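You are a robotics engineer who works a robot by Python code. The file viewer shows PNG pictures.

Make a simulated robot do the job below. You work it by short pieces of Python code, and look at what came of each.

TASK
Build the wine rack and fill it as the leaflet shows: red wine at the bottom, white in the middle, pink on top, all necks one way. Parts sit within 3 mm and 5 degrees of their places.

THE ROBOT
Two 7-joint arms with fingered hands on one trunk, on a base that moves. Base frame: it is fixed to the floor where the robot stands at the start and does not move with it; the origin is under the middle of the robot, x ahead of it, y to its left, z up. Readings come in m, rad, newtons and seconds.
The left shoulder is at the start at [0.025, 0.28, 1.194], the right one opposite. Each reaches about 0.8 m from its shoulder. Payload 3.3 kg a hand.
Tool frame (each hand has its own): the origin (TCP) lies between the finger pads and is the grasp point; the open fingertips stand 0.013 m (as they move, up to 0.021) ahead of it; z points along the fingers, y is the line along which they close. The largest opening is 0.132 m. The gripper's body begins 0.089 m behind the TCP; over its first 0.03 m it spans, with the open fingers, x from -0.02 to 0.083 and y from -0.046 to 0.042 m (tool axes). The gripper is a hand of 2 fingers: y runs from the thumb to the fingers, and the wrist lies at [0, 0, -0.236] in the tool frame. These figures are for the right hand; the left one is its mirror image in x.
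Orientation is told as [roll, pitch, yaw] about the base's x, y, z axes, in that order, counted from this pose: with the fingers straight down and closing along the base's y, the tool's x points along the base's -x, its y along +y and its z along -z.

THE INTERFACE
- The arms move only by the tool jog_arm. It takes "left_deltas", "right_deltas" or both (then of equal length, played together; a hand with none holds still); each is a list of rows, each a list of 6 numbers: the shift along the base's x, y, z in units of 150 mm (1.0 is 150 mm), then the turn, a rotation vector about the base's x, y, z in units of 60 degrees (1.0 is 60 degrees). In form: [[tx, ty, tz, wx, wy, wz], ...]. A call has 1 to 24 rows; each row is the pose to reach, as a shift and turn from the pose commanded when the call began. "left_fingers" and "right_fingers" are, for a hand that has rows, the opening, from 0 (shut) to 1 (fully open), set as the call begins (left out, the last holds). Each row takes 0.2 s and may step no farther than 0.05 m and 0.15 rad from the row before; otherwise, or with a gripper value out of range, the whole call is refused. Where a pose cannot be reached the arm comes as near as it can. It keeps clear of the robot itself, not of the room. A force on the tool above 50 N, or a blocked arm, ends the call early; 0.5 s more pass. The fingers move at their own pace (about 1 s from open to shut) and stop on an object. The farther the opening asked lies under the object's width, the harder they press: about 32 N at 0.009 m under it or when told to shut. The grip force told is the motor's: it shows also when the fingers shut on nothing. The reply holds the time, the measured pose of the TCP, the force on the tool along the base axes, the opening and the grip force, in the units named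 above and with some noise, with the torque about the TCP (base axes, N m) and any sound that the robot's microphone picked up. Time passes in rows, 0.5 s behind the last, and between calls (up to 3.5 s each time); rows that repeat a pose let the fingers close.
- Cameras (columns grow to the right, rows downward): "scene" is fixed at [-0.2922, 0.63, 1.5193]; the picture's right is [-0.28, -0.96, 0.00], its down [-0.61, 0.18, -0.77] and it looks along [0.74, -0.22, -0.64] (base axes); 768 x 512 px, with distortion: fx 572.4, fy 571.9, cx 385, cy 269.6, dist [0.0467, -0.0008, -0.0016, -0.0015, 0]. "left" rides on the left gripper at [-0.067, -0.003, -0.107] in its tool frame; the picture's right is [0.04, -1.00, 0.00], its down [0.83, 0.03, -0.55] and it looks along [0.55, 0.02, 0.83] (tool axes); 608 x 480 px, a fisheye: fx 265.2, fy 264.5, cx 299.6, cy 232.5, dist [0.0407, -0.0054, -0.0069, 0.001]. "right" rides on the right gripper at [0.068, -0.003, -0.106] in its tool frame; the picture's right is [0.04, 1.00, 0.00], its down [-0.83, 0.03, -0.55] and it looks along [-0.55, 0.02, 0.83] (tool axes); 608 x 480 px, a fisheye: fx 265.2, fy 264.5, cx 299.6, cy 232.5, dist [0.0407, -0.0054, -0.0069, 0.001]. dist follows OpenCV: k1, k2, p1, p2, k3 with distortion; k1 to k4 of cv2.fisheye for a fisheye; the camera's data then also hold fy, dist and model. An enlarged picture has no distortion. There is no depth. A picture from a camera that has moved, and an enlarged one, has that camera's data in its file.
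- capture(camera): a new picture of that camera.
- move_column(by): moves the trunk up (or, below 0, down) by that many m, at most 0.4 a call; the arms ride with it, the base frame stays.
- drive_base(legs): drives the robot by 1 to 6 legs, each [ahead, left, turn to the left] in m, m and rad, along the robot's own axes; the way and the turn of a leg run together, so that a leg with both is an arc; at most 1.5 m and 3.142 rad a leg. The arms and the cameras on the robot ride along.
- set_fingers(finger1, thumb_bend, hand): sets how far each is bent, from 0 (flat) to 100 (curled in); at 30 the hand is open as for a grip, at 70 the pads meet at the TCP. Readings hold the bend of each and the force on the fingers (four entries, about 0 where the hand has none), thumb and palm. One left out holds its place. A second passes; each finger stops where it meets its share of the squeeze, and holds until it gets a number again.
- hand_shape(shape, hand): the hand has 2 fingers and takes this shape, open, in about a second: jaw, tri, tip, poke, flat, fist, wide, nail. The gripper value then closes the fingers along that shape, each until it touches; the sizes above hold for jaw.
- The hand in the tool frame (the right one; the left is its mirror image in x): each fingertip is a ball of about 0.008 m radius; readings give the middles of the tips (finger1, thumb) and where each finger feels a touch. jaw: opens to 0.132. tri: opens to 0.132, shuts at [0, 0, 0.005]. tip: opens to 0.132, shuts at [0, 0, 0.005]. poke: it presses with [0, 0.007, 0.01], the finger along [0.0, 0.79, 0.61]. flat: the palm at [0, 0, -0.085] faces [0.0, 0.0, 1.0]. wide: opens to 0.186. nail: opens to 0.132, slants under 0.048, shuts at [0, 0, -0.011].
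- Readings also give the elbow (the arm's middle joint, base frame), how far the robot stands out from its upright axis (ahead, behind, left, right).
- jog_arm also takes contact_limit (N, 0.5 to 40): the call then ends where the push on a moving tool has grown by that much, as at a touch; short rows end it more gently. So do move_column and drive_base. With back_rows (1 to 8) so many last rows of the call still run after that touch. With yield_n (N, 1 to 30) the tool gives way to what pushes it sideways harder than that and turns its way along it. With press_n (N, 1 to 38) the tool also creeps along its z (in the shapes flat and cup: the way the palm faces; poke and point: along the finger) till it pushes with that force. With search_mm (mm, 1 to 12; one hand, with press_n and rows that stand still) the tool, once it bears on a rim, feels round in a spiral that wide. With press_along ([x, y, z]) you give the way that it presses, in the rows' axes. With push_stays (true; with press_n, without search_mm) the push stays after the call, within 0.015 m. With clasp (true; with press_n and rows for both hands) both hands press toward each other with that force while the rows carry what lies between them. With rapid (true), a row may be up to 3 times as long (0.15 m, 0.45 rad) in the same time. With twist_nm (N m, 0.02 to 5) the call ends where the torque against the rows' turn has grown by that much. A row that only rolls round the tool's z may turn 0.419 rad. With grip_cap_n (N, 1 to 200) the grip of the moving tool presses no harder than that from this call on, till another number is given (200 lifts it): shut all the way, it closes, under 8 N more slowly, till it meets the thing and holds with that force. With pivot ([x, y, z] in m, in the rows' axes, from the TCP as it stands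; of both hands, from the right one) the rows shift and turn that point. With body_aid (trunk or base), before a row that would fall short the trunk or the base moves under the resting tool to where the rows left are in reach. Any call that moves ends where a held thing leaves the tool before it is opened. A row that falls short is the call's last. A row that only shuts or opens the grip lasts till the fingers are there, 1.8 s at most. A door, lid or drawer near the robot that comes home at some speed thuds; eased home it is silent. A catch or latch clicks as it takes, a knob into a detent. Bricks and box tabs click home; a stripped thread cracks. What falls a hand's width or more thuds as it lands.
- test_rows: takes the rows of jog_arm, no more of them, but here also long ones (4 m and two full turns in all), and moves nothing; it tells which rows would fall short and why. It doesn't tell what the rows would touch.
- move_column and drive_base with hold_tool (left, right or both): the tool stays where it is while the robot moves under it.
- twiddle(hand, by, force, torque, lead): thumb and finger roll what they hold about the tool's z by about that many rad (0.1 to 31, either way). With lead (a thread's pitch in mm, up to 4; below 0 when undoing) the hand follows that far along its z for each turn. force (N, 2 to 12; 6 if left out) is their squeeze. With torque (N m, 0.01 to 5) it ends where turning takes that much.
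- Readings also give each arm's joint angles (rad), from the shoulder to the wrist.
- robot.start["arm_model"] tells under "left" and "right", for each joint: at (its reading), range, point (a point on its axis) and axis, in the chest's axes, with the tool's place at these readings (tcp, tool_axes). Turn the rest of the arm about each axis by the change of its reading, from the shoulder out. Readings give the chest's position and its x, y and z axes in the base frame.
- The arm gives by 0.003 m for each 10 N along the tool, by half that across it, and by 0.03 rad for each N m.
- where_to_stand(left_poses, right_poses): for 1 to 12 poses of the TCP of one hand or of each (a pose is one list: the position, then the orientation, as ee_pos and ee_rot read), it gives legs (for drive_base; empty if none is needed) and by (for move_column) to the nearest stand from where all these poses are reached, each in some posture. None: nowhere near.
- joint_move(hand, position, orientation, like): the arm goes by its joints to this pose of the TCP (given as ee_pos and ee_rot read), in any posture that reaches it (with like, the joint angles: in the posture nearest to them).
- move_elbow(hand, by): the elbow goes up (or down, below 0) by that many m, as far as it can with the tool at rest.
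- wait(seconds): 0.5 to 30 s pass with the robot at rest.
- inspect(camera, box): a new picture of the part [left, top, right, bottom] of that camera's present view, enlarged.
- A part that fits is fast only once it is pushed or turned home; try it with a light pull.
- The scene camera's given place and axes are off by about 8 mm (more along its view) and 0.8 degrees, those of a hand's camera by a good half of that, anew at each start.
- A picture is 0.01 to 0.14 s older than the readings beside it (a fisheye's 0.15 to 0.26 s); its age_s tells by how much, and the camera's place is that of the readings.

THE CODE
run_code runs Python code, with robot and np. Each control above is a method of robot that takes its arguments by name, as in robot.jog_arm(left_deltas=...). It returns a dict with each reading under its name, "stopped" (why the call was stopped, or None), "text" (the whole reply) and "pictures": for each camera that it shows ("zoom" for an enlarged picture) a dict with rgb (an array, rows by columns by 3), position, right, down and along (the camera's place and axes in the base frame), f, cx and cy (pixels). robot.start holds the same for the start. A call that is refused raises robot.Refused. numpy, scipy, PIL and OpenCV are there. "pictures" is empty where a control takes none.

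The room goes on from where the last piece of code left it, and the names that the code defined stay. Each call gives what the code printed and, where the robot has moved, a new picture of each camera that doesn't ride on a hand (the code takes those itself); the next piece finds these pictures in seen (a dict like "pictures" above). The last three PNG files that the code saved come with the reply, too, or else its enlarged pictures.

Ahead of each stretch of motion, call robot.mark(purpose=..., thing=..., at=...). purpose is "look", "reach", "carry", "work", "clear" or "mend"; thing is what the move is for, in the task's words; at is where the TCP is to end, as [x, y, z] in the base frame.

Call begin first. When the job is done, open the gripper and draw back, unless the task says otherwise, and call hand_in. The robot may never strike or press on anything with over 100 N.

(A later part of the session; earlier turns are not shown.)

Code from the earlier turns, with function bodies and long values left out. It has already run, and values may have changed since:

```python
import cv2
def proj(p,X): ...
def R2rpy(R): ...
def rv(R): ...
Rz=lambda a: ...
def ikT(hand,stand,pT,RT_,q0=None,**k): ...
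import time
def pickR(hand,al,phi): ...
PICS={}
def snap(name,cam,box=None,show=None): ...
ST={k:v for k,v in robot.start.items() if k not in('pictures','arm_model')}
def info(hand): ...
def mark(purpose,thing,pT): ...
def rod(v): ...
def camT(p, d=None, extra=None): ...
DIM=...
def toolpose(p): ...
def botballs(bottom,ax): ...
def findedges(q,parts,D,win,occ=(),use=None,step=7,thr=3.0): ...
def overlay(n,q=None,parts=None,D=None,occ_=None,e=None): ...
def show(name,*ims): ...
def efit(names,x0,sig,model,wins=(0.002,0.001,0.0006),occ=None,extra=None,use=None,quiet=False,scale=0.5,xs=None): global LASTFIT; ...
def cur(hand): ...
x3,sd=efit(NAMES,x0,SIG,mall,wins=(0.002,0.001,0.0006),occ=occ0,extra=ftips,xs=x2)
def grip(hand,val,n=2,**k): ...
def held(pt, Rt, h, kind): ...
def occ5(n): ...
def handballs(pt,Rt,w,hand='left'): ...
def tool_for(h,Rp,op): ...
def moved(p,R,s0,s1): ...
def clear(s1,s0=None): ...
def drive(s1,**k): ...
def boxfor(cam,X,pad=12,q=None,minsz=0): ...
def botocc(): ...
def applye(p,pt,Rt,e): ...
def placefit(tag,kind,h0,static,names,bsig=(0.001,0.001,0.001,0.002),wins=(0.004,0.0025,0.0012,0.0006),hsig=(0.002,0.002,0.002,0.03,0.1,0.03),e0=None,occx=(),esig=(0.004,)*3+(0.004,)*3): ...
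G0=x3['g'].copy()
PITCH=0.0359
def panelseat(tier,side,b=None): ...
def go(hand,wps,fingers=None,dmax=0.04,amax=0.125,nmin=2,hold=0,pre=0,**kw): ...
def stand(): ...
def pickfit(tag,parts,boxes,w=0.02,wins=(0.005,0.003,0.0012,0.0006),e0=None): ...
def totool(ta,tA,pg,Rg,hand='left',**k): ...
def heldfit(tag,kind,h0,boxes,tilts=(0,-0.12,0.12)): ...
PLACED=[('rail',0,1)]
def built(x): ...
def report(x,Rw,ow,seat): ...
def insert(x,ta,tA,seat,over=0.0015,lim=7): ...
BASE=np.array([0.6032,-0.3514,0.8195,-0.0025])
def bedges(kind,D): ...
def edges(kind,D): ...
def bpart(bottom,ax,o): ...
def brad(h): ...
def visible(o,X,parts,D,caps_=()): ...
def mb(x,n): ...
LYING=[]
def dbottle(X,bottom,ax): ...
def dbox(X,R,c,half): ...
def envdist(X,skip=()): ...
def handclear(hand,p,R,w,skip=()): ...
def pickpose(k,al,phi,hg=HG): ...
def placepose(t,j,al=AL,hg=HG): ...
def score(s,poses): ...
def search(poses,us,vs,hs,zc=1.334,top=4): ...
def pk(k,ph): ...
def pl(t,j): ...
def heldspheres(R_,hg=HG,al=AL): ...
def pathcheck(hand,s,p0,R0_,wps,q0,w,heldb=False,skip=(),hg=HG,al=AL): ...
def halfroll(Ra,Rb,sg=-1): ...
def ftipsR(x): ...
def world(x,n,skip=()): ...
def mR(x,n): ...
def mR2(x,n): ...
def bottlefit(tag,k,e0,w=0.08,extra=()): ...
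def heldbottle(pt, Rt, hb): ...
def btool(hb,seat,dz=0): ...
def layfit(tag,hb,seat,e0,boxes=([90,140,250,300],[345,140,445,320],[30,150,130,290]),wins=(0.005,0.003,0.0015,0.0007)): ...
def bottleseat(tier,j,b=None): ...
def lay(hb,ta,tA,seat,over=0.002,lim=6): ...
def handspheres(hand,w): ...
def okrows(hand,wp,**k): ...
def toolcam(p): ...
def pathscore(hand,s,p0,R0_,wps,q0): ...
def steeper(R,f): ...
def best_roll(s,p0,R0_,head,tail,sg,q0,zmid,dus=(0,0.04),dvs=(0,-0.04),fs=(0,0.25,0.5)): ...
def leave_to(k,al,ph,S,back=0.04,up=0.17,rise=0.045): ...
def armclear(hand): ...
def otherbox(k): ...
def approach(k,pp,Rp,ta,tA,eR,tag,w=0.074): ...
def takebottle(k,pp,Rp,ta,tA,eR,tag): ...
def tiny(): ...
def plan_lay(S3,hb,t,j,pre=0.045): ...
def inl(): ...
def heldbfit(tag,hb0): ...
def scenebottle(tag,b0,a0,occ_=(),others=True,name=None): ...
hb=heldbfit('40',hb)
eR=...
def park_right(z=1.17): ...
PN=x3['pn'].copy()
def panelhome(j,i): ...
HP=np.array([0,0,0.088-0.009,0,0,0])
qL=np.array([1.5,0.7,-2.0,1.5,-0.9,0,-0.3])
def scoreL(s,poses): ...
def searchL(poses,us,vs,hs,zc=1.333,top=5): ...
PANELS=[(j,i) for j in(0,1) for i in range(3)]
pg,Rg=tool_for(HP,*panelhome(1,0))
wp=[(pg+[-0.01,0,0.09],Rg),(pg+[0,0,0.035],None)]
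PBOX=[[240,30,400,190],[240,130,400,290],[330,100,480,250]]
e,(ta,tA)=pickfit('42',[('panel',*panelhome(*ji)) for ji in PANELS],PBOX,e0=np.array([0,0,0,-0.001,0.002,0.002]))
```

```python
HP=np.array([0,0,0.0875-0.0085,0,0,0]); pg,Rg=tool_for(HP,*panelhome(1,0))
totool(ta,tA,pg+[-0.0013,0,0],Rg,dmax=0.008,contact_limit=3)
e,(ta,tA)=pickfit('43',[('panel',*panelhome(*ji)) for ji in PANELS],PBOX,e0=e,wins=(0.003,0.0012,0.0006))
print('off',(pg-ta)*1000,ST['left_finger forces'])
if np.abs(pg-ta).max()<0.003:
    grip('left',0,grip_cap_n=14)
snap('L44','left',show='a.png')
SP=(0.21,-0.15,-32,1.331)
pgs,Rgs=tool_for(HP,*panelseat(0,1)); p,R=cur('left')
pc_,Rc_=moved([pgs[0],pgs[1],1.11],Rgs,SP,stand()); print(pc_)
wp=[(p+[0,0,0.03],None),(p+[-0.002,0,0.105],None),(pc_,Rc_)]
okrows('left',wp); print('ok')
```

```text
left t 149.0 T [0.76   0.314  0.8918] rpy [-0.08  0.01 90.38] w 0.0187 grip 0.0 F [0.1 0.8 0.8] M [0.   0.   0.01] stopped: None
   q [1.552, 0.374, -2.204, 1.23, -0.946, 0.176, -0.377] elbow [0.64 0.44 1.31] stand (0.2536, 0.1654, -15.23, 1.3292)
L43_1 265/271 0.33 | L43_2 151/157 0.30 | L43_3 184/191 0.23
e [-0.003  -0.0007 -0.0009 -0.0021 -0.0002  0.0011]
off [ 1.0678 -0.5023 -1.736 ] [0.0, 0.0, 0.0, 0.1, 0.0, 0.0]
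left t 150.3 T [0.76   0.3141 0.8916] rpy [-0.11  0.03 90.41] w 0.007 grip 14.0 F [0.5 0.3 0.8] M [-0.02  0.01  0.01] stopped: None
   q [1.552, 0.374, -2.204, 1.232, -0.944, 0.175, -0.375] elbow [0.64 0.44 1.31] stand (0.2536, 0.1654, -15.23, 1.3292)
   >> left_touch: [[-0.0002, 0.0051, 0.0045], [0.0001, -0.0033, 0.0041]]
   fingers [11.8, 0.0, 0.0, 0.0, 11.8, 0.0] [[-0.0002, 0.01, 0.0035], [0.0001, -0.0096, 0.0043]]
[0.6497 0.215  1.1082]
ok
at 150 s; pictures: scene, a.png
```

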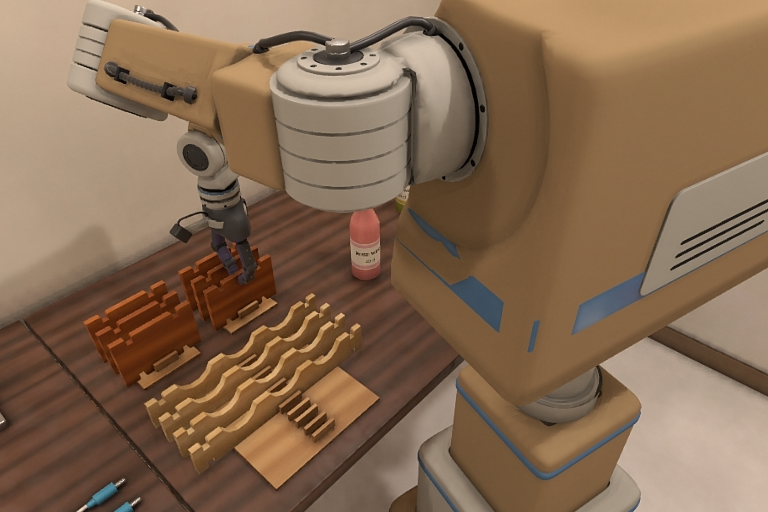

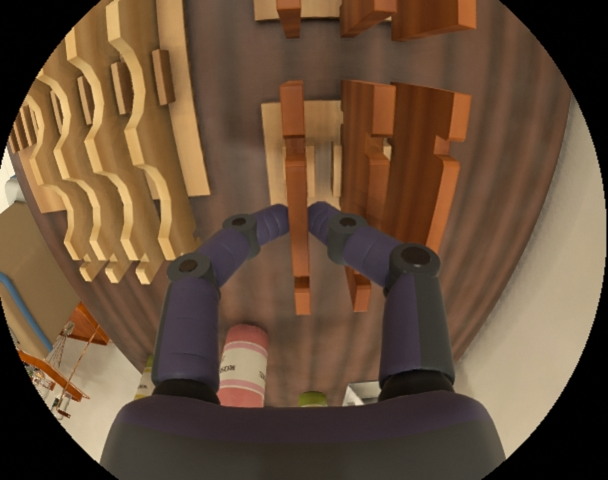

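```python
PANELS.remove((1,0))
mark('carry','side panel',pgs)
go('left',wp,dmax=0.03); print(ST['left_fingertips'])
HBOX=[[240,70,360,190],[240,150,370,280],[255,230,355,330]]
H=heldfit('45','panel',[0,0,0.0805,0,0,0],HBOX,tilts=(0,-0.05,-0.1,-0.15,0.06)); show('a.png',overlay('L45_1'),overlay('L45_3'))
```

```text
left t 154.1 T [0.6496 0.2144 1.1079] rpy [ 0.23  0.15 16.87] w 0.006 grip 13.6 F [-0.2  0.4 -0.6] M [ 0.01 -0.01  0.  ] stopped: None
   q [2.133, 0.246, -2.028, 1.829, -1.134, 0.445, -1.026] elbow [0.6  0.41 1.47] stand (0.2536, 0.1654, -15.23, 1.33)
   >> left_touch: [[0.0002, 0.0046, 0.0041], [0.0002, -0.0031, 0.0047]]
[[0.0, 0.0093, 0.005], [0.0001, -0.0096, 0.0043]]
held [-0.      0.0007  0.0788  0.004  -0.0099  0.0014] inliers 0.98 sd [0.     0.0001 0.0002 0.0017 0.0007 0.0006]
at 154 s; pictures: scene, a.png
```

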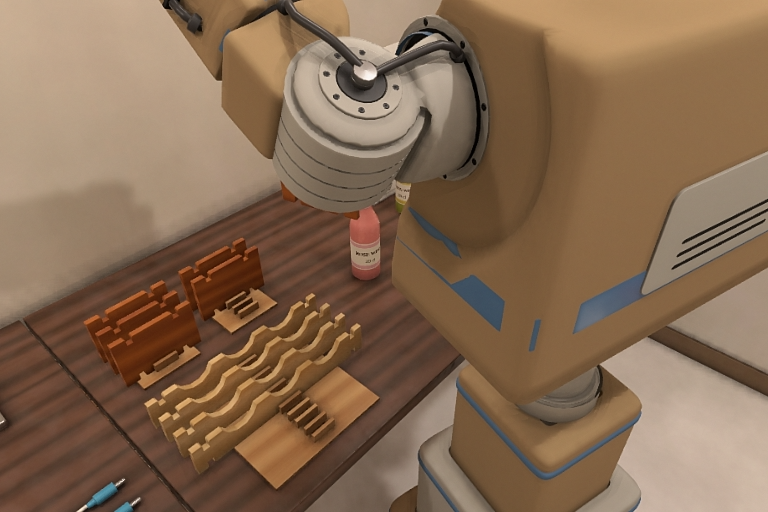

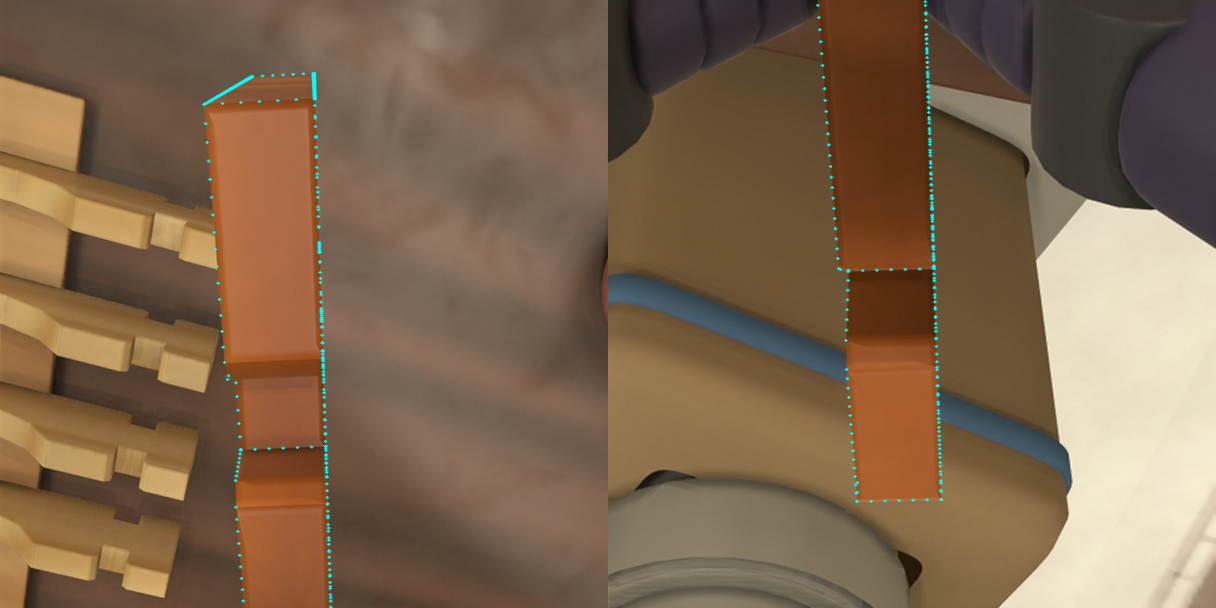

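```python
def lyingocc(): return sum([botballs(*bottleseat(t,j)) for t,j in LYING],[])
def panelsnaps(tag,seat,scene=True):
    snap('L%s_a'%tag,'left',[240,70,360,190]); snap('L%s_b'%tag,'left',[255,200,355,330]); R,o=seat
    for nm_,s in(('c',1),('d',-1)):
        c=o+R@[0,s*DIM['ps'],0]; snap('L%s_%s'%(tag,nm_),'left',boxfor('left',[c+[du,dv,dz] for du in(-0.012,0.012) for dv in(-0.04,0.04) for dz in(-0.015,0.024)],pad=4))
    if scene: snap('S%s_s'%tag,'scene',boxfor('scene',[o+[du,dv,dz] for du in(-0.07,0.07) for dv in(-0.02,0.02) for dz in(-0.01,0.125)],pad=3))
    return [n for n in PICS if n[1:].startswith(tag+'_') and n[-1]!='0']
drive(SP); info('left')
seat=panelseat(0,1); pg,Rg=tool_for(H,seat[0],seat[1]+[0,0,0.035])
okrows('left',[(pg,Rg),(pg-[0,0,0.037],None)])
go('left',[(pg+[0,0,0.05],Rg),(pg,None)],dmax=0.03)
nm=panelsnaps('46',seat); snap('L46_0','left',show='b.png')
x,(kk,Rw,ow),(ta,tA)=placefit('46','panel',H,built,nm,occx=lyingocc(),e0=np.array([0,0,0,-0.002,0.002,0.001]),hsig=(0.001,0.001,0.001,0.02,0.02,0.02)); report(x,Rw,ow,panelseat(0,1,x['b']))
show('a.png',overlay('L46_c'),overlay('L46_d')); show('c.png',overlay('S46_s'))
```

```text
leg clearance 0.146, column to table edge 0.038
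drove to (0.2154, -0.1472, -31.73, 1.3292) t 156.6 None
left t 156.6 T [ 0.6051 -0.214   1.1094] rpy [0.31 0.11 0.11] w 0.006 grip 14.4 F [-0.1 -0.1 -0.2] M [ 0.   -0.04 -0.03] stopped: None
   q [2.131, 0.246, -2.03, 1.827, -1.134, 0.445, -1.03] elbow [ 0.61 -0.01  1.47] stand (0.2154, -0.1472, -31.73, 1.3292)
   >> left_touch: [[-0.0001, 0.0056, 0.0041], [0.0003, -0.0042, 0.0035]]
left t 158.8 T [ 0.6046 -0.2176  0.9651] rpy [ 0.48  0.32 -0.39] w 0.0059 grip 14.1 F [-0.2  1.  -0.9] M [ 0.01  0.01 -0.01] stopped: None
   q [1.789, 0.173, -2.166, 1.712, -0.997, 0.14, -1.075] elbow [ 0.63 -0.05  1.38] stand (0.2155, -0.1469, -31.73, 1.3311)
   >> left_touch: [[-0.0003, 0.0048, 0.0045], [-0.0003, -0.0035, 0.0038]]
L46_a 203/204 0.37 | L46_b 89/89 0.33 | L46_c 172/174 0.31 | L46_d 119/119 0.52 | S46_s 179/179 0.59
h [-0.0001  0.0006  0.0788  0.0047 -0.0134  0.0001] 
e [ 0.0002  0.0003  0.0002 -0.0004  0.0015  0.001 ] 
b [ 0.6032 -0.3514  0.8197 -0.0013] [0.0004 0.0006 0.0005 0.0014]
offset mm [  0.   -0.4 -33.1] rot deg [ 0.27 -0.07  0.29]
at 159 s; pictures: scene, b.png, a.png, c.png
```

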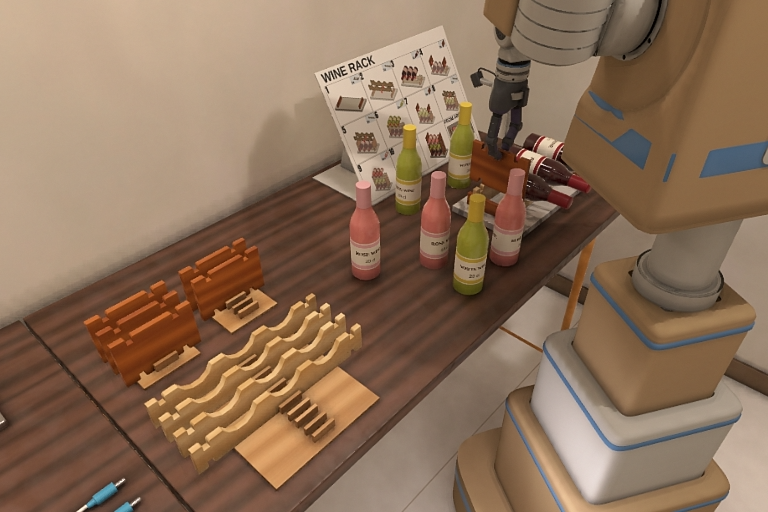

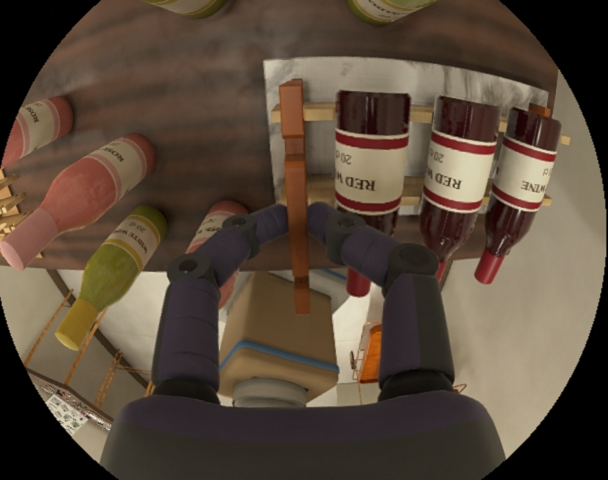

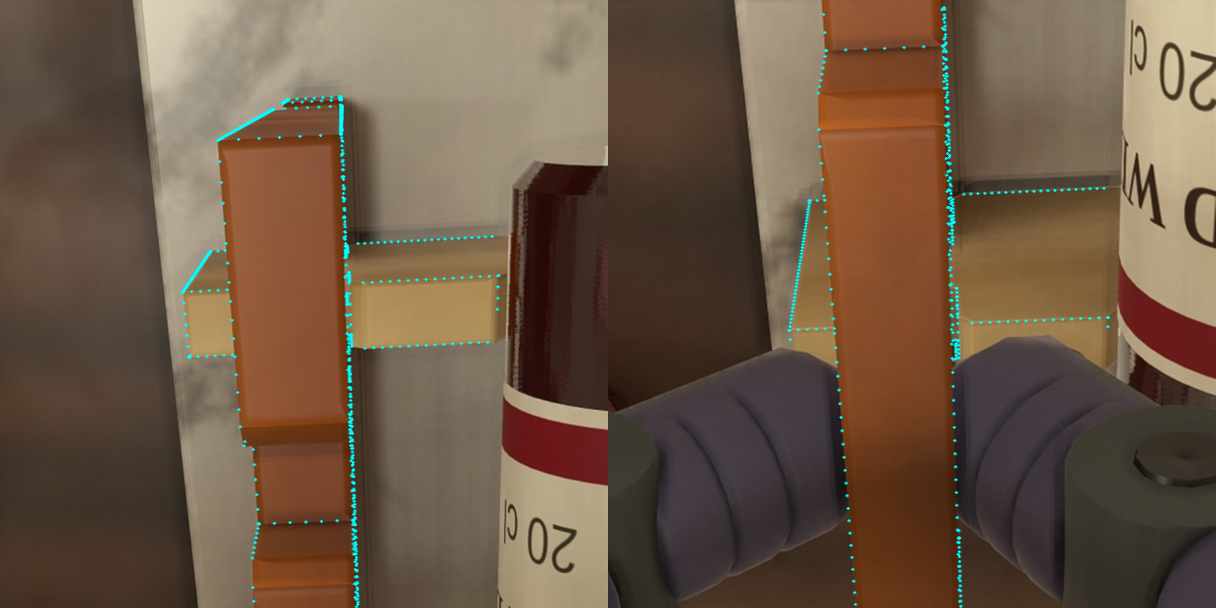

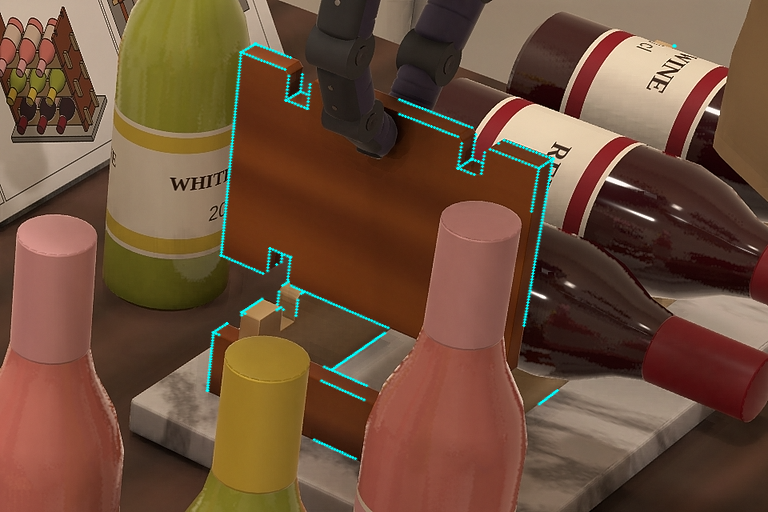

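```python
insert(x,ta,tA,panelseat(0,1,x['b']),over=0.002,lim=6)
nm=panelsnaps('47',seat)
x,(kk,Rw,ow),(ta,tA)=placefit('47','panel',x['h'],built,nm,occx=lyingocc(),e0=x['eL46'],wins=(0.003,0.002,0.0012,0.0006),hsig=(0.001,0.001,0.001,0.02,0.02,0.02)); report(x,Rw,ow,panelseat(0,1,x['b']))
show('a.png',PICS['S47_s']['rgb'])
```

```text
left t 161.7 T [ 0.6054 -0.2177  0.9313] rpy [0.51 0.21 0.17] w 0.0059 grip 14.1 F [ 0.2 -0.2  4.1] M [-0.02 -0.03 -0.02] stopped: None
   q [1.702, 0.148, -2.199, 1.642, -0.96, 0.091, -1.103] elbow [ 0.64 -0.06  1.35] stand (0.2155, -0.1469, -31.73, 1.3311)
   >> left_touch: [[0.0, 0.005, 0.0036], [0.0, -0.0038, 0.0039]]
left above seat mm: -0.7
L47_a 177/187 0.33 | L47_b 89/89 0.18 | L47_c 180/189 0.35 | L47_d 99/102 0.30 | S47_s 94/95 0.71
h [-0.0001  0.0006  0.0786  0.0111 -0.0123 -0.001 ] 
e [ 0.0052  0.0023 -0.0028 -0.0012  0.0002  0.0013] 
b [ 0.6031 -0.3511  0.82   -0.0009] [0.0004 0.0006 0.0005 0.0016]
offset mm [-0.5  0.1  0.5] rot deg [-0.11  0.29  0.01]
at 162 s; pictures: scene, a.png
```

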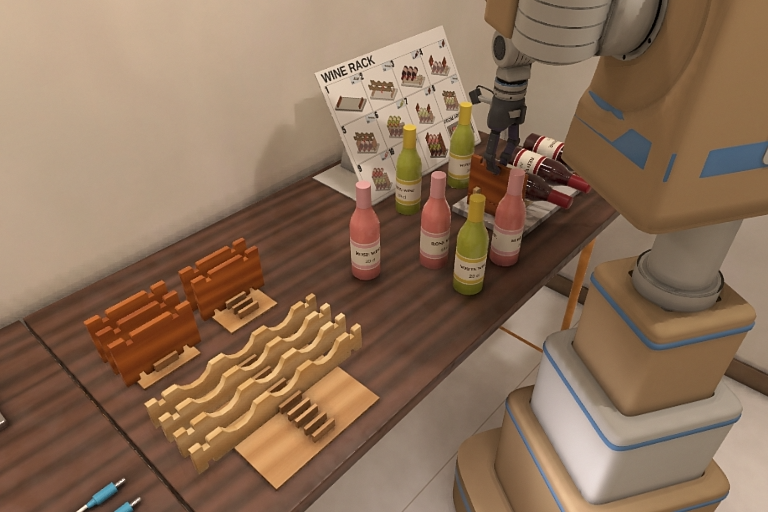

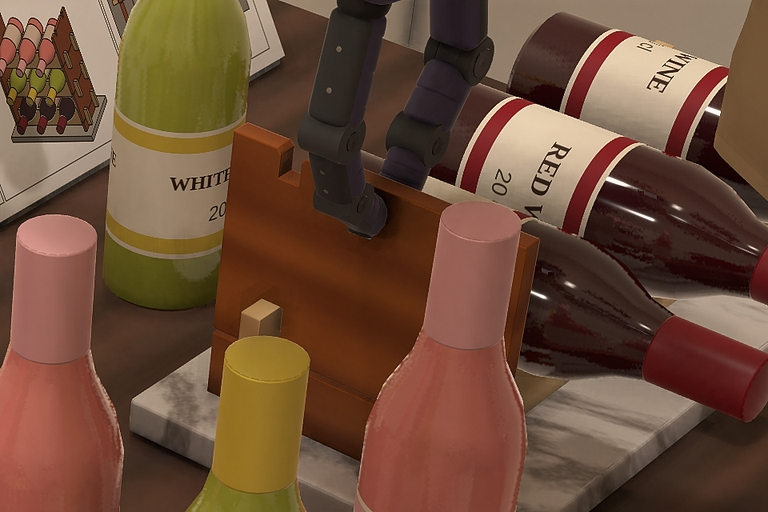

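```python
PLACED.append(('panel',0,1))
EL=np.array([0,0,0,-0.0015,0.001,0.001])
def leave_left(pg,Rg,S,zsafe,thing_done,thing_next,hover=0.035,w=0.0165):
    p,R=cur('left'); pa,Ra=moved([pg[0]-0.02,pg[1],zsafe],Rg,S,stand())
    wp=[(p+[0,0,0.03],None),(p+[0,0,max(0.05,min(0.1,zsafe-p[2]-0.02))],None),(pa,Ra)]
    pathcheck('left',stand(),p+[0,0,0.028],R,wp,ST['left_joint angles'],0.02)
    okrows('left',wp); mark('clear',thing_done,pa)
    go('left',wp,fingers=0.019/0.132,pre=1,dmax=0.035)
def arrive_left(pg,Rg,S,thing_next,hover):
    mark('reach',thing_next,pg); drive(S)
    wp=[(pg+[0,0,hover],Rg)]; okrows('left',wp+[(pg,None)])
    go('left',wp,dmax=0.035)
def take_panel(ji,tag):
    pg,Rg=tool_for(HP,*panelhome(*ji)); parts=[('panel',*panelhome(*k)) for k in PANELS]
    e,(ta,tA)=pickfit(tag+'a',parts,PBOX,e0=EL); print('off',(pg-ta)*1000,'inliers %.2f'%inl())
    if inl()<0.6: raise Exception('poor fit')
    bias=-0.0013 if (ji[0],ji[1]+1) in PANELS else 0
    totool(ta,tA,pg+[bias,0,0],Rg,dmax=0.008,contact_limit=3)
    e,(ta,tA)=pickfit(tag+'b',parts,PBOX,e0=e,wins=(0.003,0.0012,0.0006)); print('off',(pg-ta)*1000,ST['left_finger forces'])
    if np.abs(pg-ta).max()>0.003: raise Exception('off')
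    grip('left',0,grip_cap_n=14); PANELS.remove(ji)
def lift_panel(tier,side,S,zc,tag):
    pgs,Rgs=tool_for(HP,*panelseat(tier,side)); p,R=cur('left'); pc_,Rc_=moved([pgs[0],pgs[1],zc],Rgs,S,stand()); print(pc_)
    wp=[(p+[0,0,0.03],None),(p+[-0.002,0,0.105],None),(pc_,Rc_)]
    okrows('left',wp); mark('carry','side panel',pgs); go('left',wp,dmax=0.03)
    H=heldfit(tag,'panel',[0,0,0.0795,0,0,0],HBOX,tilts=(0,-0.05,-0.1,0.06)); show('a.png',overlay('L%s_1'%tag),overlay('L%s_3'%tag)); return H
def bring_panel(H,tier,side,S,tag,scene=True):
    drive(S); seat=panelseat(tier,side); pg,Rg=tool_for(H,seat[0],seat[1]+[0,0,0.035])
    wp=[(pg+[0,0,0.04],Rg),(pg,None)] if cur('left')[0][2]>pg[2]+0.06 else [(pg,Rg)]
    okrows('left',wp+[(pg-[0,0,0.037],None)]); go('left',wp,dmax=0.03)
    nm=panelsnaps(tag,seat,scene)
    x,(kk,Rw,ow),(ta,tA)=placefit(tag,'panel',H,built,nm,occx=lyingocc(),e0=EL,hsig=(0.001,0.001,0.001,0.02,0.02,0.02)); report(x,Rw,ow,panelseat(tier,side,x['b']))
    show('a.png',overlay('L%s_c'%tag),overlay('L%s_d'%tag))
    if scene: show('b.png',overlay('S%s_s'%tag))
    return x,ta,tA
SK=(0.25,0.14,-18,1.331)
pg,Rg=tool_for(HP,*panelhome(1,1))
leave_left(pg,Rg,SK,1.06,'side panel','side panel')
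snap('S48_0','scene',[440,110,610,250],'c.png')
arrive_left(pg,Rg,SK,'side panel',0.035)
take_panel((1,1),'49')
SP=(0.21,-0.29,-47,1.331)
H=lift_panel(0,-1,SP,1.11,'50')
```

```text
err 0.000 mg 0.28 j2max 0.57 q [ 2.02  0.57 -2.22  1.5  -1.18  0.38 -0.36] {'hand': (0.032, 'panel4', 0), 'arm': (0.19, 'pink3', 0), 'held': (9,)}
left t 166.0 T [ 0.7662 -0.1033  1.06  ] rpy [ 0.46 -0.11 76.55] w 0.0207 grip 0.0 F [-0.2 -0.6 -0.4] M [0.02 0.03 0.02] stopped: None
   q [1.958, 0.572, -2.15, 1.447, -1.25, 0.365, -0.41] elbow [0.66 0.07 1.41] stand (0.2155, -0.1469, -31.62, 1.3296)
leg clearance 0.142, column to table edge 0.040
drove to (0.2493, 0.1458, -18.33, 1.3291) t 168.6 None
left t 170.5 T [0.7941 0.3139 0.9275] rpy [-0.01  0.07 90.27] w 0.0207 grip 0.1 F [ 0.6 -0.9  0.4] M [-0.    0.01 -0.01] stopped: None
   q [1.627, 0.494, -2.194, 1.197, -1.014, 0.25, -0.482] elbow [0.65 0.43 1.33] stand (0.2494, 0.1455, -18.33, 1.3304)
L49a_1 266/276 0.39 | L49a_2 140/149 0.35 | L49a_3 105/116 0.35
e [-0.0019 -0.0005  0.0001 -0.0003  0.0001 -0.0002]
off [  1.1358  -0.6657 -36.0178] inliers 0.82
left t 172.4 T [0.7942 0.3105 0.8917] rpy [ 0.12  0.07 90.29] w 0.0207 grip 0.0 F [ 1.2  0.1 -0.3] M [0.01 0.02 0.01] stopped: None
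   q [1.532, 0.449, -2.206, 1.098, -0.955, 0.244, -0.503] elbow [0.65 0.42 1.3 ] stand (0.2494, 0.1455, -18.33, 1.3303)
L49b_1 234/241 0.36 | L49b_2 145/148 0.38 | L49b_3 69/76 0.26
e [-0.0026 -0.0013 -0.0001 -0.0017  0.0015  0.0037]
off [ 2.304   1.4783 -4.1317] [0.0, 0.0, 0.0, 0.0, 0.0, 0.0]
Traceback (most recent call last):
  File "code91", line 42, in <module>
    take_panel((1,1),'49')
    ~~~~~~~~~~^^^^^^^^^^^^
  File "code91", line 21, in take_panel
    if np.abs(pg-ta).max()>0.003: raise Exception('off')
                                  ^^^^^^^^^^^^^^^^^^^^^^
Exception: off
at 172 s; pictures: scene, c.png
```

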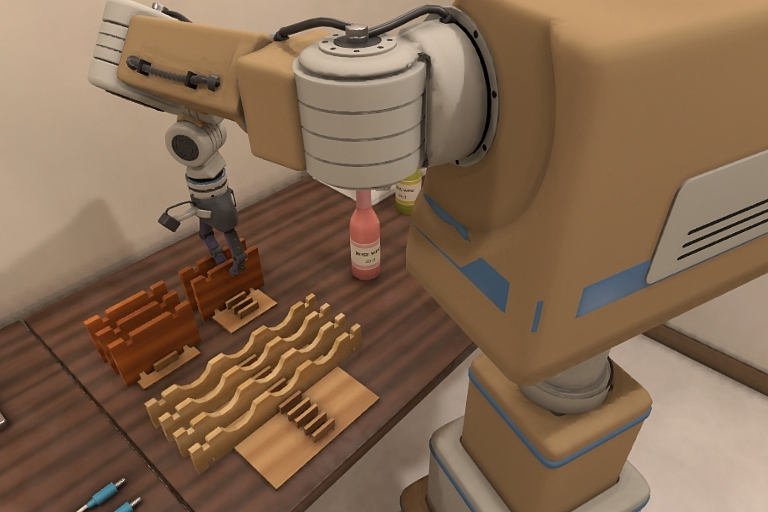

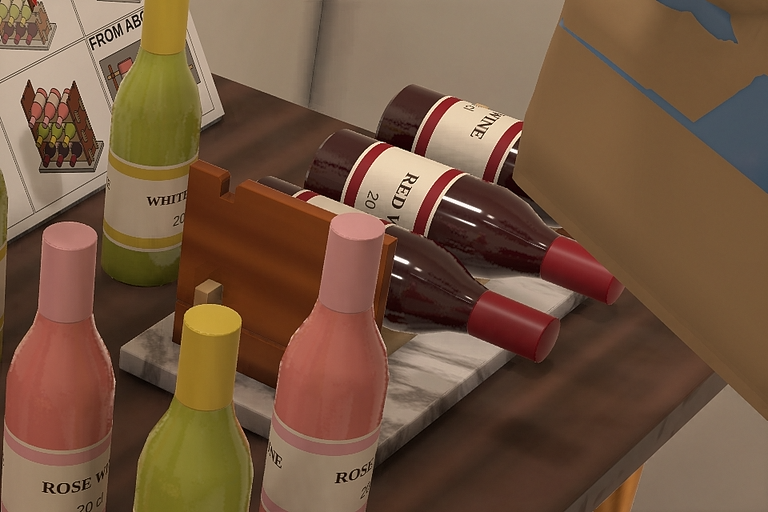

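```python
Hc=heldfit('49c','panel',[0,0,0.081,0,0,0],HBOX,tilts=(0,))
snap('S49_f','scene',[195,225,275,290],'a.png')
pt,Rt=cur('left'); q=camT(PICS['S49_f']); im=q['rgb'].copy()
for sg in(1,-1):
    u=proj(q,pt+Rt@[0,sg*0.0188,0.0046])[0]; cv2.circle(im,(int(u[0]),int(u[1])),int(0.0084*q['f']/np.linalg.norm(pt-q['position'])),(0,255,0),1)
q=dict(q); q['rgb']=im; show('a.png',overlay('S49_f',q,[('panel',*panelhome(*k)) for k in PANELS],DIM,()))
```

```text
held [-0.0024  0.0023  0.0845  0.0352 -0.0057  0.0006] inliers 0.73 sd [0.     0.0001 0.0002 0.002  0.0045 0.0009]
at 172 s; pictures: a.png
```

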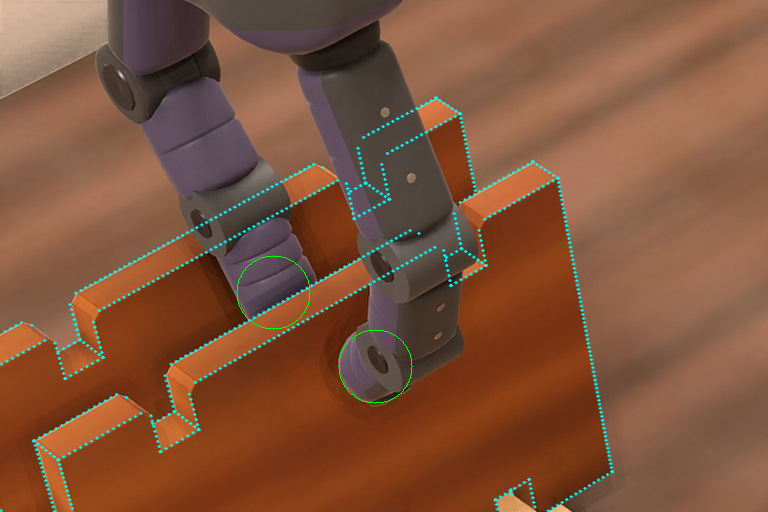

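```python
parts=[('panel',*panelhome(*k)) for k in PANELS]; pg,Rg=tool_for(HP,*panelhome(1,1))
def pickfit(tag,parts,boxes,w=0.02,wins=(0.004,0.0025,0.0012,0.0006),e0=None,starts=(0,-0.002,0.002)):
    names=[]
    for i,b in enumerate(boxes): n='L%s_%d'%(tag,i+1); snap(n,'left',b); names.append(n)
    pl=PICS[names[0]]; pt,Rt=toolpose(pl); key='eL'+tag; e0=np.zeros(6) if e0 is None else e0; best=None
    for dz in starts:
        x,sd=efit(names,{key:e0},{key:(0.004,)*3+(0.003,)*3},lambda x,n:(parts,DIM),wins=wins if dz==0 else wins[-2:],occ=lambda n:handballs(*applye(pl,pt,Rt,e0),w),xs=None if dz==0 else {key:best[1]+[0,0,0,0,0,dz]},quiet=True); sc=inl()
        print('   e',x[key],'inliers %.2f'%sc,'sd',sd[key][3:])
        if best is None or sc>best[0]: best=(sc,x[key],LASTFIT)
    globals()['LASTFIT']=best[2]; return best[1],applye(pl,pt,Rt,best[1])
e,(ta,tA)=pickfit('49d',parts,PBOX+[[240,0,480,110]],e0=EL,wins=(0.002,0.0012,0.0006)); print('off',(pg-ta)*1000)
show('a.png',overlay('L49d_1'),overlay('L49d_2'))
```

```text
e [-0.002  -0.0015 -0.0002 -0.0017  0.0013  0.0037] inliers 0.81 sd [0.0001 0.0001 0.0001]
   e [-0.002  -0.0015 -0.0002 -0.0017  0.0014  0.0037] inliers 0.81 sd [0.0001 0.0001 0.0001]
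   e [-0.0019 -0.0016 -0.0002 -0.0017  0.0013  0.0037] inliers 0.82 sd [0.0001 0.0001 0.0001]
off [ 2.3002  1.5708 -4.0971]
at 172 s; pictures: a.png
```

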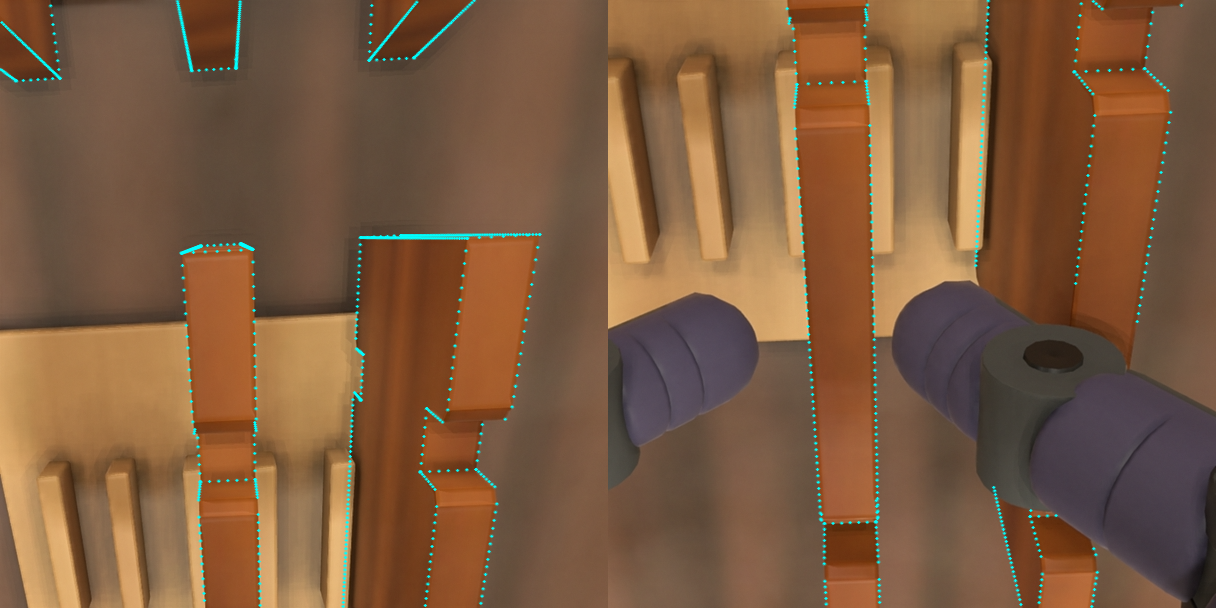

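```python
totool(ta,tA,pg+[-0.001,0,0.0003],Rg,dmax=0.004,contact_limit=3)
e,(ta,tA)=pickfit('49e',parts,PBOX,e0=e,wins=(0.003,0.0012,0.0006),starts=(0,)); print('off',(pg-ta)*1000,ST['left_finger forces'])
def take_panel(ji,tag):
    pg,Rg=tool_for(HP,*panelhome(*ji)); parts=[('panel',*panelhome(*k)) for k in PANELS]
    e,(ta,tA)=pickfit(tag+'a',parts,PBOX,e0=EL,starts=(0,)); print('off',(pg-ta)*1000)
    if inl()<0.6: raise Exception('poor fit')
    bias=-0.001 if (ji[0],ji[1]+1) in PANELS else 0
    totool(ta,tA,pg+[bias,0,-0.001],Rg,dmax=0.008,contact_limit=3)
    e,(ta,tA)=pickfit(tag+'b',parts,PBOX,e0=e,wins=(0.003,0.0012,0.0006),starts=(0,)); print('off',(pg-ta)*1000,ST['left_finger forces'])
    if np.abs(pg-ta).max()>0.0032: raise Exception('off')
    grip('left',0,grip_cap_n=14); PANELS.remove(ji)
if np.abs(pg-ta).max()<0.003:
    grip('left',0,grip_cap_n=14); PANELS.remove((1,1))
    SP=(0.21,-0.29,-47,1.331)
    H=lift_panel(0,-1,SP,1.11,'50')
```

```text
left t 173.3 T [0.7963 0.3127 0.8885] rpy [-0.07  0.07 90.29] w 0.0207 grip 0.1 F [-0.5 -0.4 -0.5] M [-0.   -0.02  0.  ] stopped: None
   q [1.524, 0.447, -2.208, 1.084, -0.948, 0.246, -0.511] elbow [0.65 0.42 1.3 ] stand (0.2494, 0.1455, -18.33, 1.3303)
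   e [-0.0018  0.0002 -0.0001 -0.0025 -0.0002  0.0006] inliers 0.81 sd [0.0001 0.0001 0.0001]
off [1.1415 0.7746 2.1408] [0.1, 0.1, 0.0, 0.0, 0.0, 0.0]
left t 174.8 T [0.7961 0.3126 0.8882] rpy [-0.07  0.09 90.29] w 0.0067 grip 14.5 F [1.  0.7 0.2] M [-0.01 -0.01  0.03] stopped: None
   q [1.522, 0.447, -2.208, 1.084, -0.946, 0.246, -0.51] elbow [0.65 0.42 1.3 ] stand (0.2494, 0.1455, -18.33, 1.3303)
   >> left_touch: [[0.0002, 0.005, 0.0044], [0.0001, -0.0044, 0.0041]]
   fingers [12.1, 0.0, 0.0, 0.0, 12.0, 0.1] [[0.0004, 0.0105, 0.0045], [0.0, -0.0089, 0.0039]]
[0.6881 0.162  1.1093]
left t 178.8 T [0.6868 0.1612 1.1081] rpy [ 0.07 -0.55 28.72] w 0.0065 grip 13.3 F [ 0.4  0.3 -0.5] M [0.01 0.   0.01] stopped: None
   q [2.051, 0.222, -1.986, 1.606, -1.258, 0.443, -0.962] elbow [0.62 0.36 1.45] stand (0.2494, 0.1455, -18.33, 1.3291)
   >> left_touch: [[0.0002, 0.0051, 0.0038], [-0.0005, -0.0049, 0.0047]]
held [ 0.0004  0.0001  0.0755 -0.0008 -0.0256  0.0012] inliers 0.88 sd [0.     0.0001 0.0001 0.0016 0.0007 0.0006]
at 179 s; pictures: scene, a.png
```

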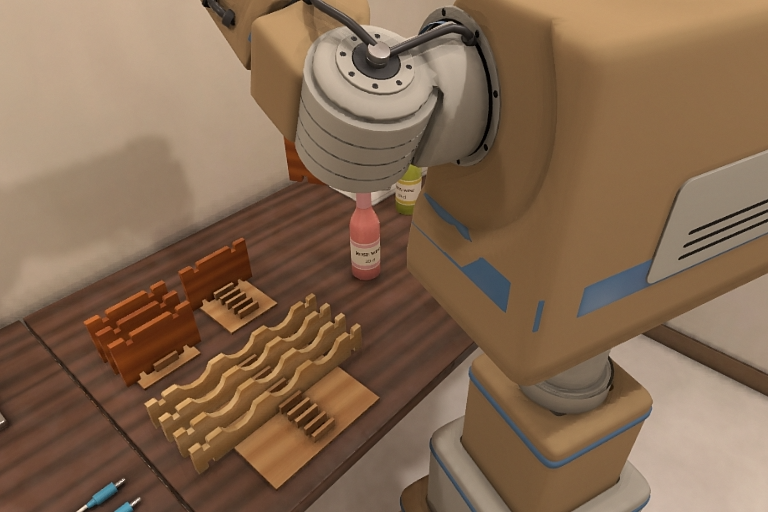

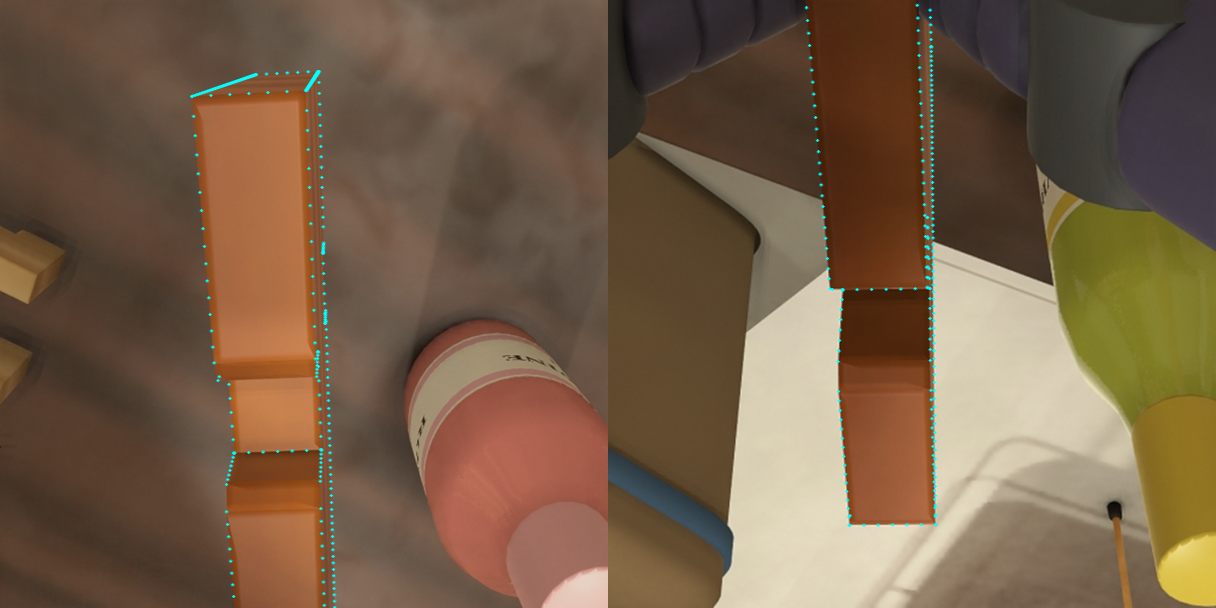

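```python
x,ta,tA=bring_panel(H,0,-1,SP,'51')
```

```text
leg clearance 0.073, column to table edge 0.021
drove to (0.2113, -0.2914, -47.03, 1.3293) t 181.8 None
left t 184.0 T [ 0.6031 -0.4869  0.9633] rpy [ 1.41 -0.02 -0.21] w 0.0062 grip 13.6 F [ 0.2 -0.8 -1.2] M [ 0.01 -0.02  0.  ] stopped: None
   q [1.723, 0.154, -2.114, 1.463, -1.087, 0.209, -1.012] elbow [ 0.64 -0.31  1.36] stand (0.2114, -0.2911, -47.03, 1.3306)
   >> left_touch: [[0.0008, 0.0048, 0.0038], [0.0003, -0.0034, 0.0032]]
L51_a 186/208 0.58 | L51_b 95/98 0.44 | L51_c 162/181 0.65 | L51_d 110/129 0.42 | S51_s 159/159 0.78
h [ 0.0007  0.0001  0.0756 -0.0014 -0.0033  0.0008] 
e [-0.0054  0.0049 -0.0001  0.0009  0.0015 -0.0004] 
b [ 0.6032 -0.3513  0.8195 -0.0023] [0.0004 0.0007 0.0005 0.0016]
offset mm [ -0.   -1.8 -33.6] rot deg [-0.91 -0.34  0.05]
at 184 s; pictures: scene, a.png, b.png
```

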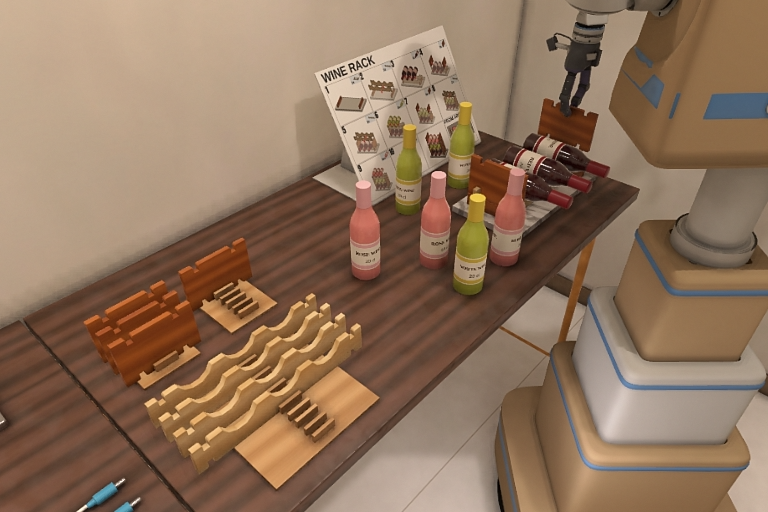

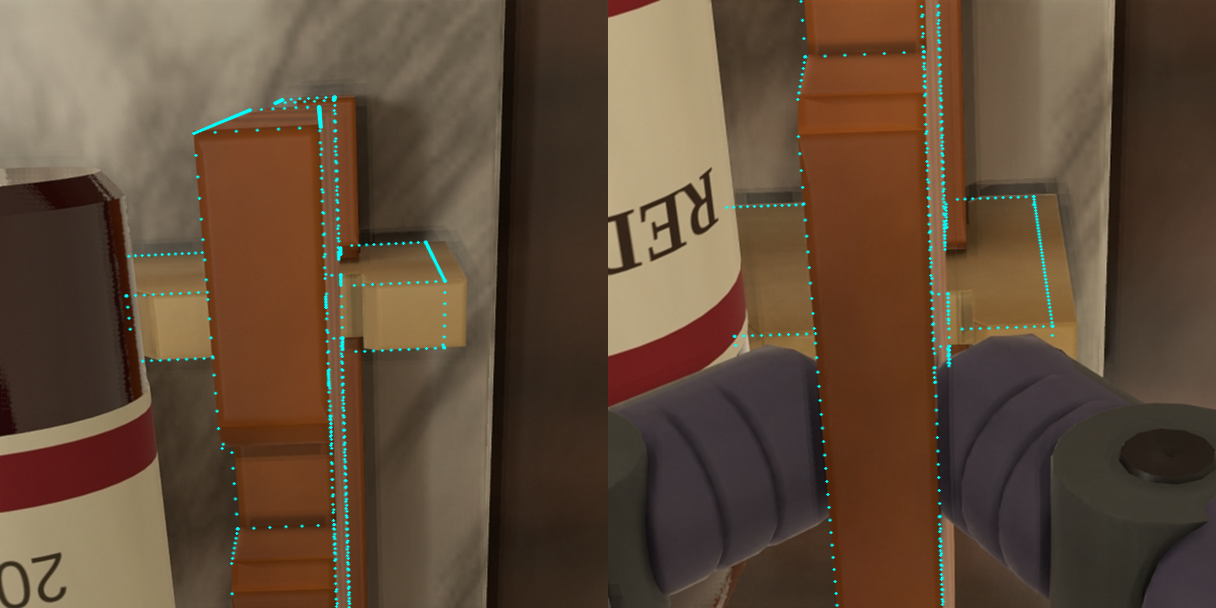

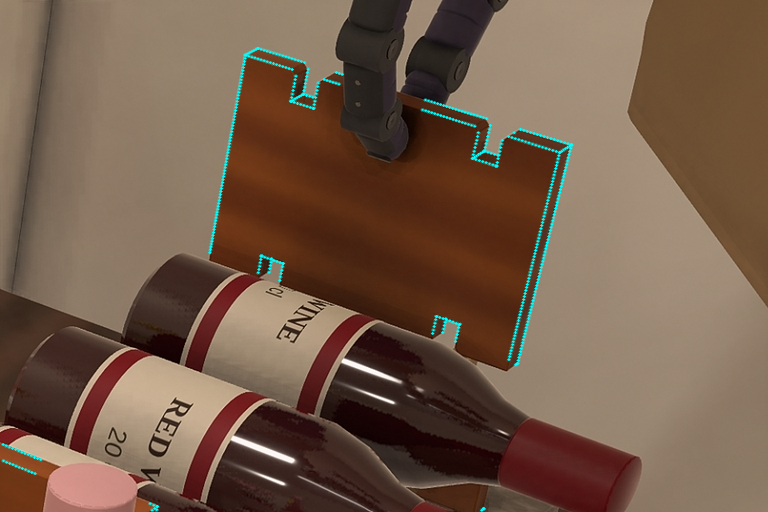

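```python
_fe0=globals().get('_fe0',findedges)
def findedges(q,parts,D,win,occ=(),use=None,step=7,thr=3.0):
    e=_fe0(q,parts,D,win,occ,use,step,thr)
    if e is None or len(e['I'])==0: return e
    ang=np.round((np.arctan2(e['n'][:,1],e['n'][:,0])%np.pi)/(np.pi/4))%4
    key=np.c_[np.floor(e['m']/7),ang]; _,idx=np.unique(key,axis=0,return_index=True); n0=len(e['I'])
    out={k:(v[idx] if k!='ntot' else v) for k,v in e.items()}; out['ntot']=len(idx)+(e['ntot']-n0); return out
def placefit(tag,kind,h0,static,names,bsig=(0.0005,0.0005,0.0005,0.001),wins=(0.0025,0.0015,0.0007),hsig=(0.002,0.002,0.002,0.03,0.1,0.03),e0=None,occx=(),starts=((0,0,0),(0,0.003,0),(0,-0.003,0),(0.003,0,0),(-0.003,0,0),(0,0,0.003),(0,0,-0.003)),good=0.86):
    pl=PICS[[n for n in names if n[0]=='L'][0]]; pt,Rt=toolpose(pl); key='eL'+tag
    def model(x,n):
        a,A=applye(pl,pt,Rt,x[key]); return [held(a,A,x['h'],kind)]+static(x),DIM
    e0=np.zeros(6) if e0 is None else e0; best=None; log=[]
    for s in starts:
        es=(e0 if best is None else best[1][key])+np.r_[0,0,0,s]
        ob2=handballs(*applye(pl,pt,Rt,es),0.006)+botocc()+list(occx)
        x,sd=efit(names,{'h':h0,'b':BASE,key:e0},{'h':hsig,'b':bsig,key:(0.004,)*6},model,wins=wins,occ=lambda n:ob2,xs={key:es},quiet=True); sc=inl(); log.append(round(float(sc),2))
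        if best is None or sc>best[0]: best=(sc,x,LASTFIT)
        if sc>good and len(log)>=3: break
    x=best[1]; globals()['LASTFIT']=best[2]
    print('inliers',log,'\nh',x['h'],'e',x[key],'b',x['b']); return x,model(x,None)[0][0],applye(pl,pt,Rt,x[key])
nm=[n for n in PICS if n[1:].startswith('51_')]
t0=time.time()
x,(kk,Rw,ow),(ta,tA)=placefit('51','panel',H,built,nm,occx=lyingocc(),e0=EL,hsig=(0.001,0.001,0.001,0.02,0.02,0.02)); report(x,Rw,ow,panelseat(0,-1,x['b'])); print(time.time()-t0)
show('a.png',overlay('L51_c'),overlay('L51_d'))
```

```text
inliers [0.74, 0.79, 0.73, 0.78, 0.66, 0.72, 0.79] 
h [ 0.0004  0.0001  0.0755  0.0001 -0.0277  0.0015] e [ 0.0016  0.0042 -0.0029  0.      0.0028  0.0006] b [ 0.6024 -0.3517  0.8192 -0.0026]
offset mm [ -0.3  -3.  -34.9] rot deg [ 0.08 -0.22  0.14]
20.208325624465942
at 184 s; pictures: a.png
```

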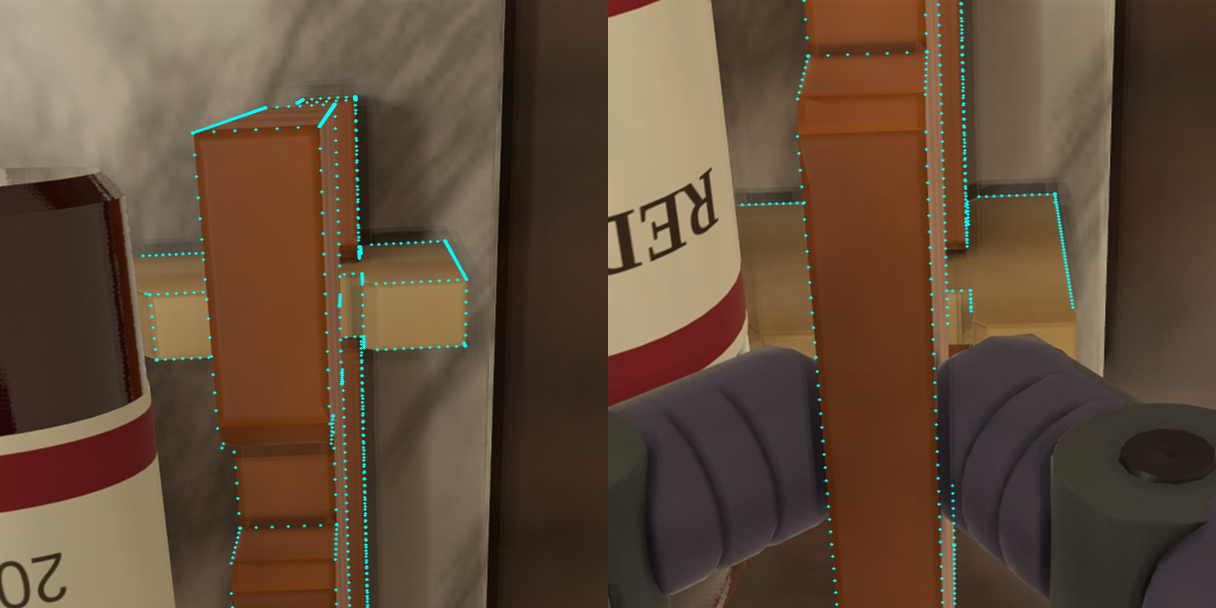

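```python
def seat_panel(x,ta,tA,tier,side,tag,scene=True):
    key=[k for k in x if k.startswith('eL')][0]
    insert(x,ta,tA,panelseat(tier,side,x['b']),over=0.0025,lim=6)
    nm=panelsnaps(tag,panelseat(tier,side),scene)
    x,(kk,Rw,ow),(ta,tA)=placefit(tag,'panel',x['h'],built,nm,occx=lyingocc(),e0=x[key],hsig=(0.001,0.001,0.001,0.02,0.02,0.02),starts=((0,0,0),(0,0.002,0),(0,-0.002,0),(0,0,0.002))); report(x,Rw,ow,panelseat(tier,side,x['b']))
    show('a.png',overlay('L%s_c'%tag),*([PICS['S%s_s'%tag]['rgb']] if scene else [overlay('L%s_d'%tag)])); return x,ta,tA
x,ta,tA=seat_panel(x,ta,tA,0,-1,'52')
```

```text
left t 186.6 T [ 0.6026 -0.4899  0.9288] rpy [ 1.47 -0.03 -0.25] w 0.0062 grip 13.9 F [ 0.3 -0.3  4.2] M [0.03 0.02 0.  ] stopped: None
   q [1.639, 0.119, -2.149, 1.375, -1.04, 0.178, -1.045] elbow [ 0.64 -0.32  1.34] stand (0.2114, -0.2911, -47.03, 1.3306)
   >> left_touch: [[-0.0003, 0.0046, 0.004], [-0.0002, -0.0041, 0.0039]]
left above seat mm: 0.4
inliers [0.76, 0.71, 0.77, 0.73] 
h [ 0.0002  0.      0.0752  0.0054 -0.0048  0.0048] e [-0.0025  0.0051 -0.0015  0.0007  0.0023  0.0005] b [ 0.6028 -0.3514  0.8192 -0.0026]
offset mm [-0.3  0.  -0.5] rot deg [-1.04  0.06 -0.09]
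at 187 s; pictures: scene, a.png
```

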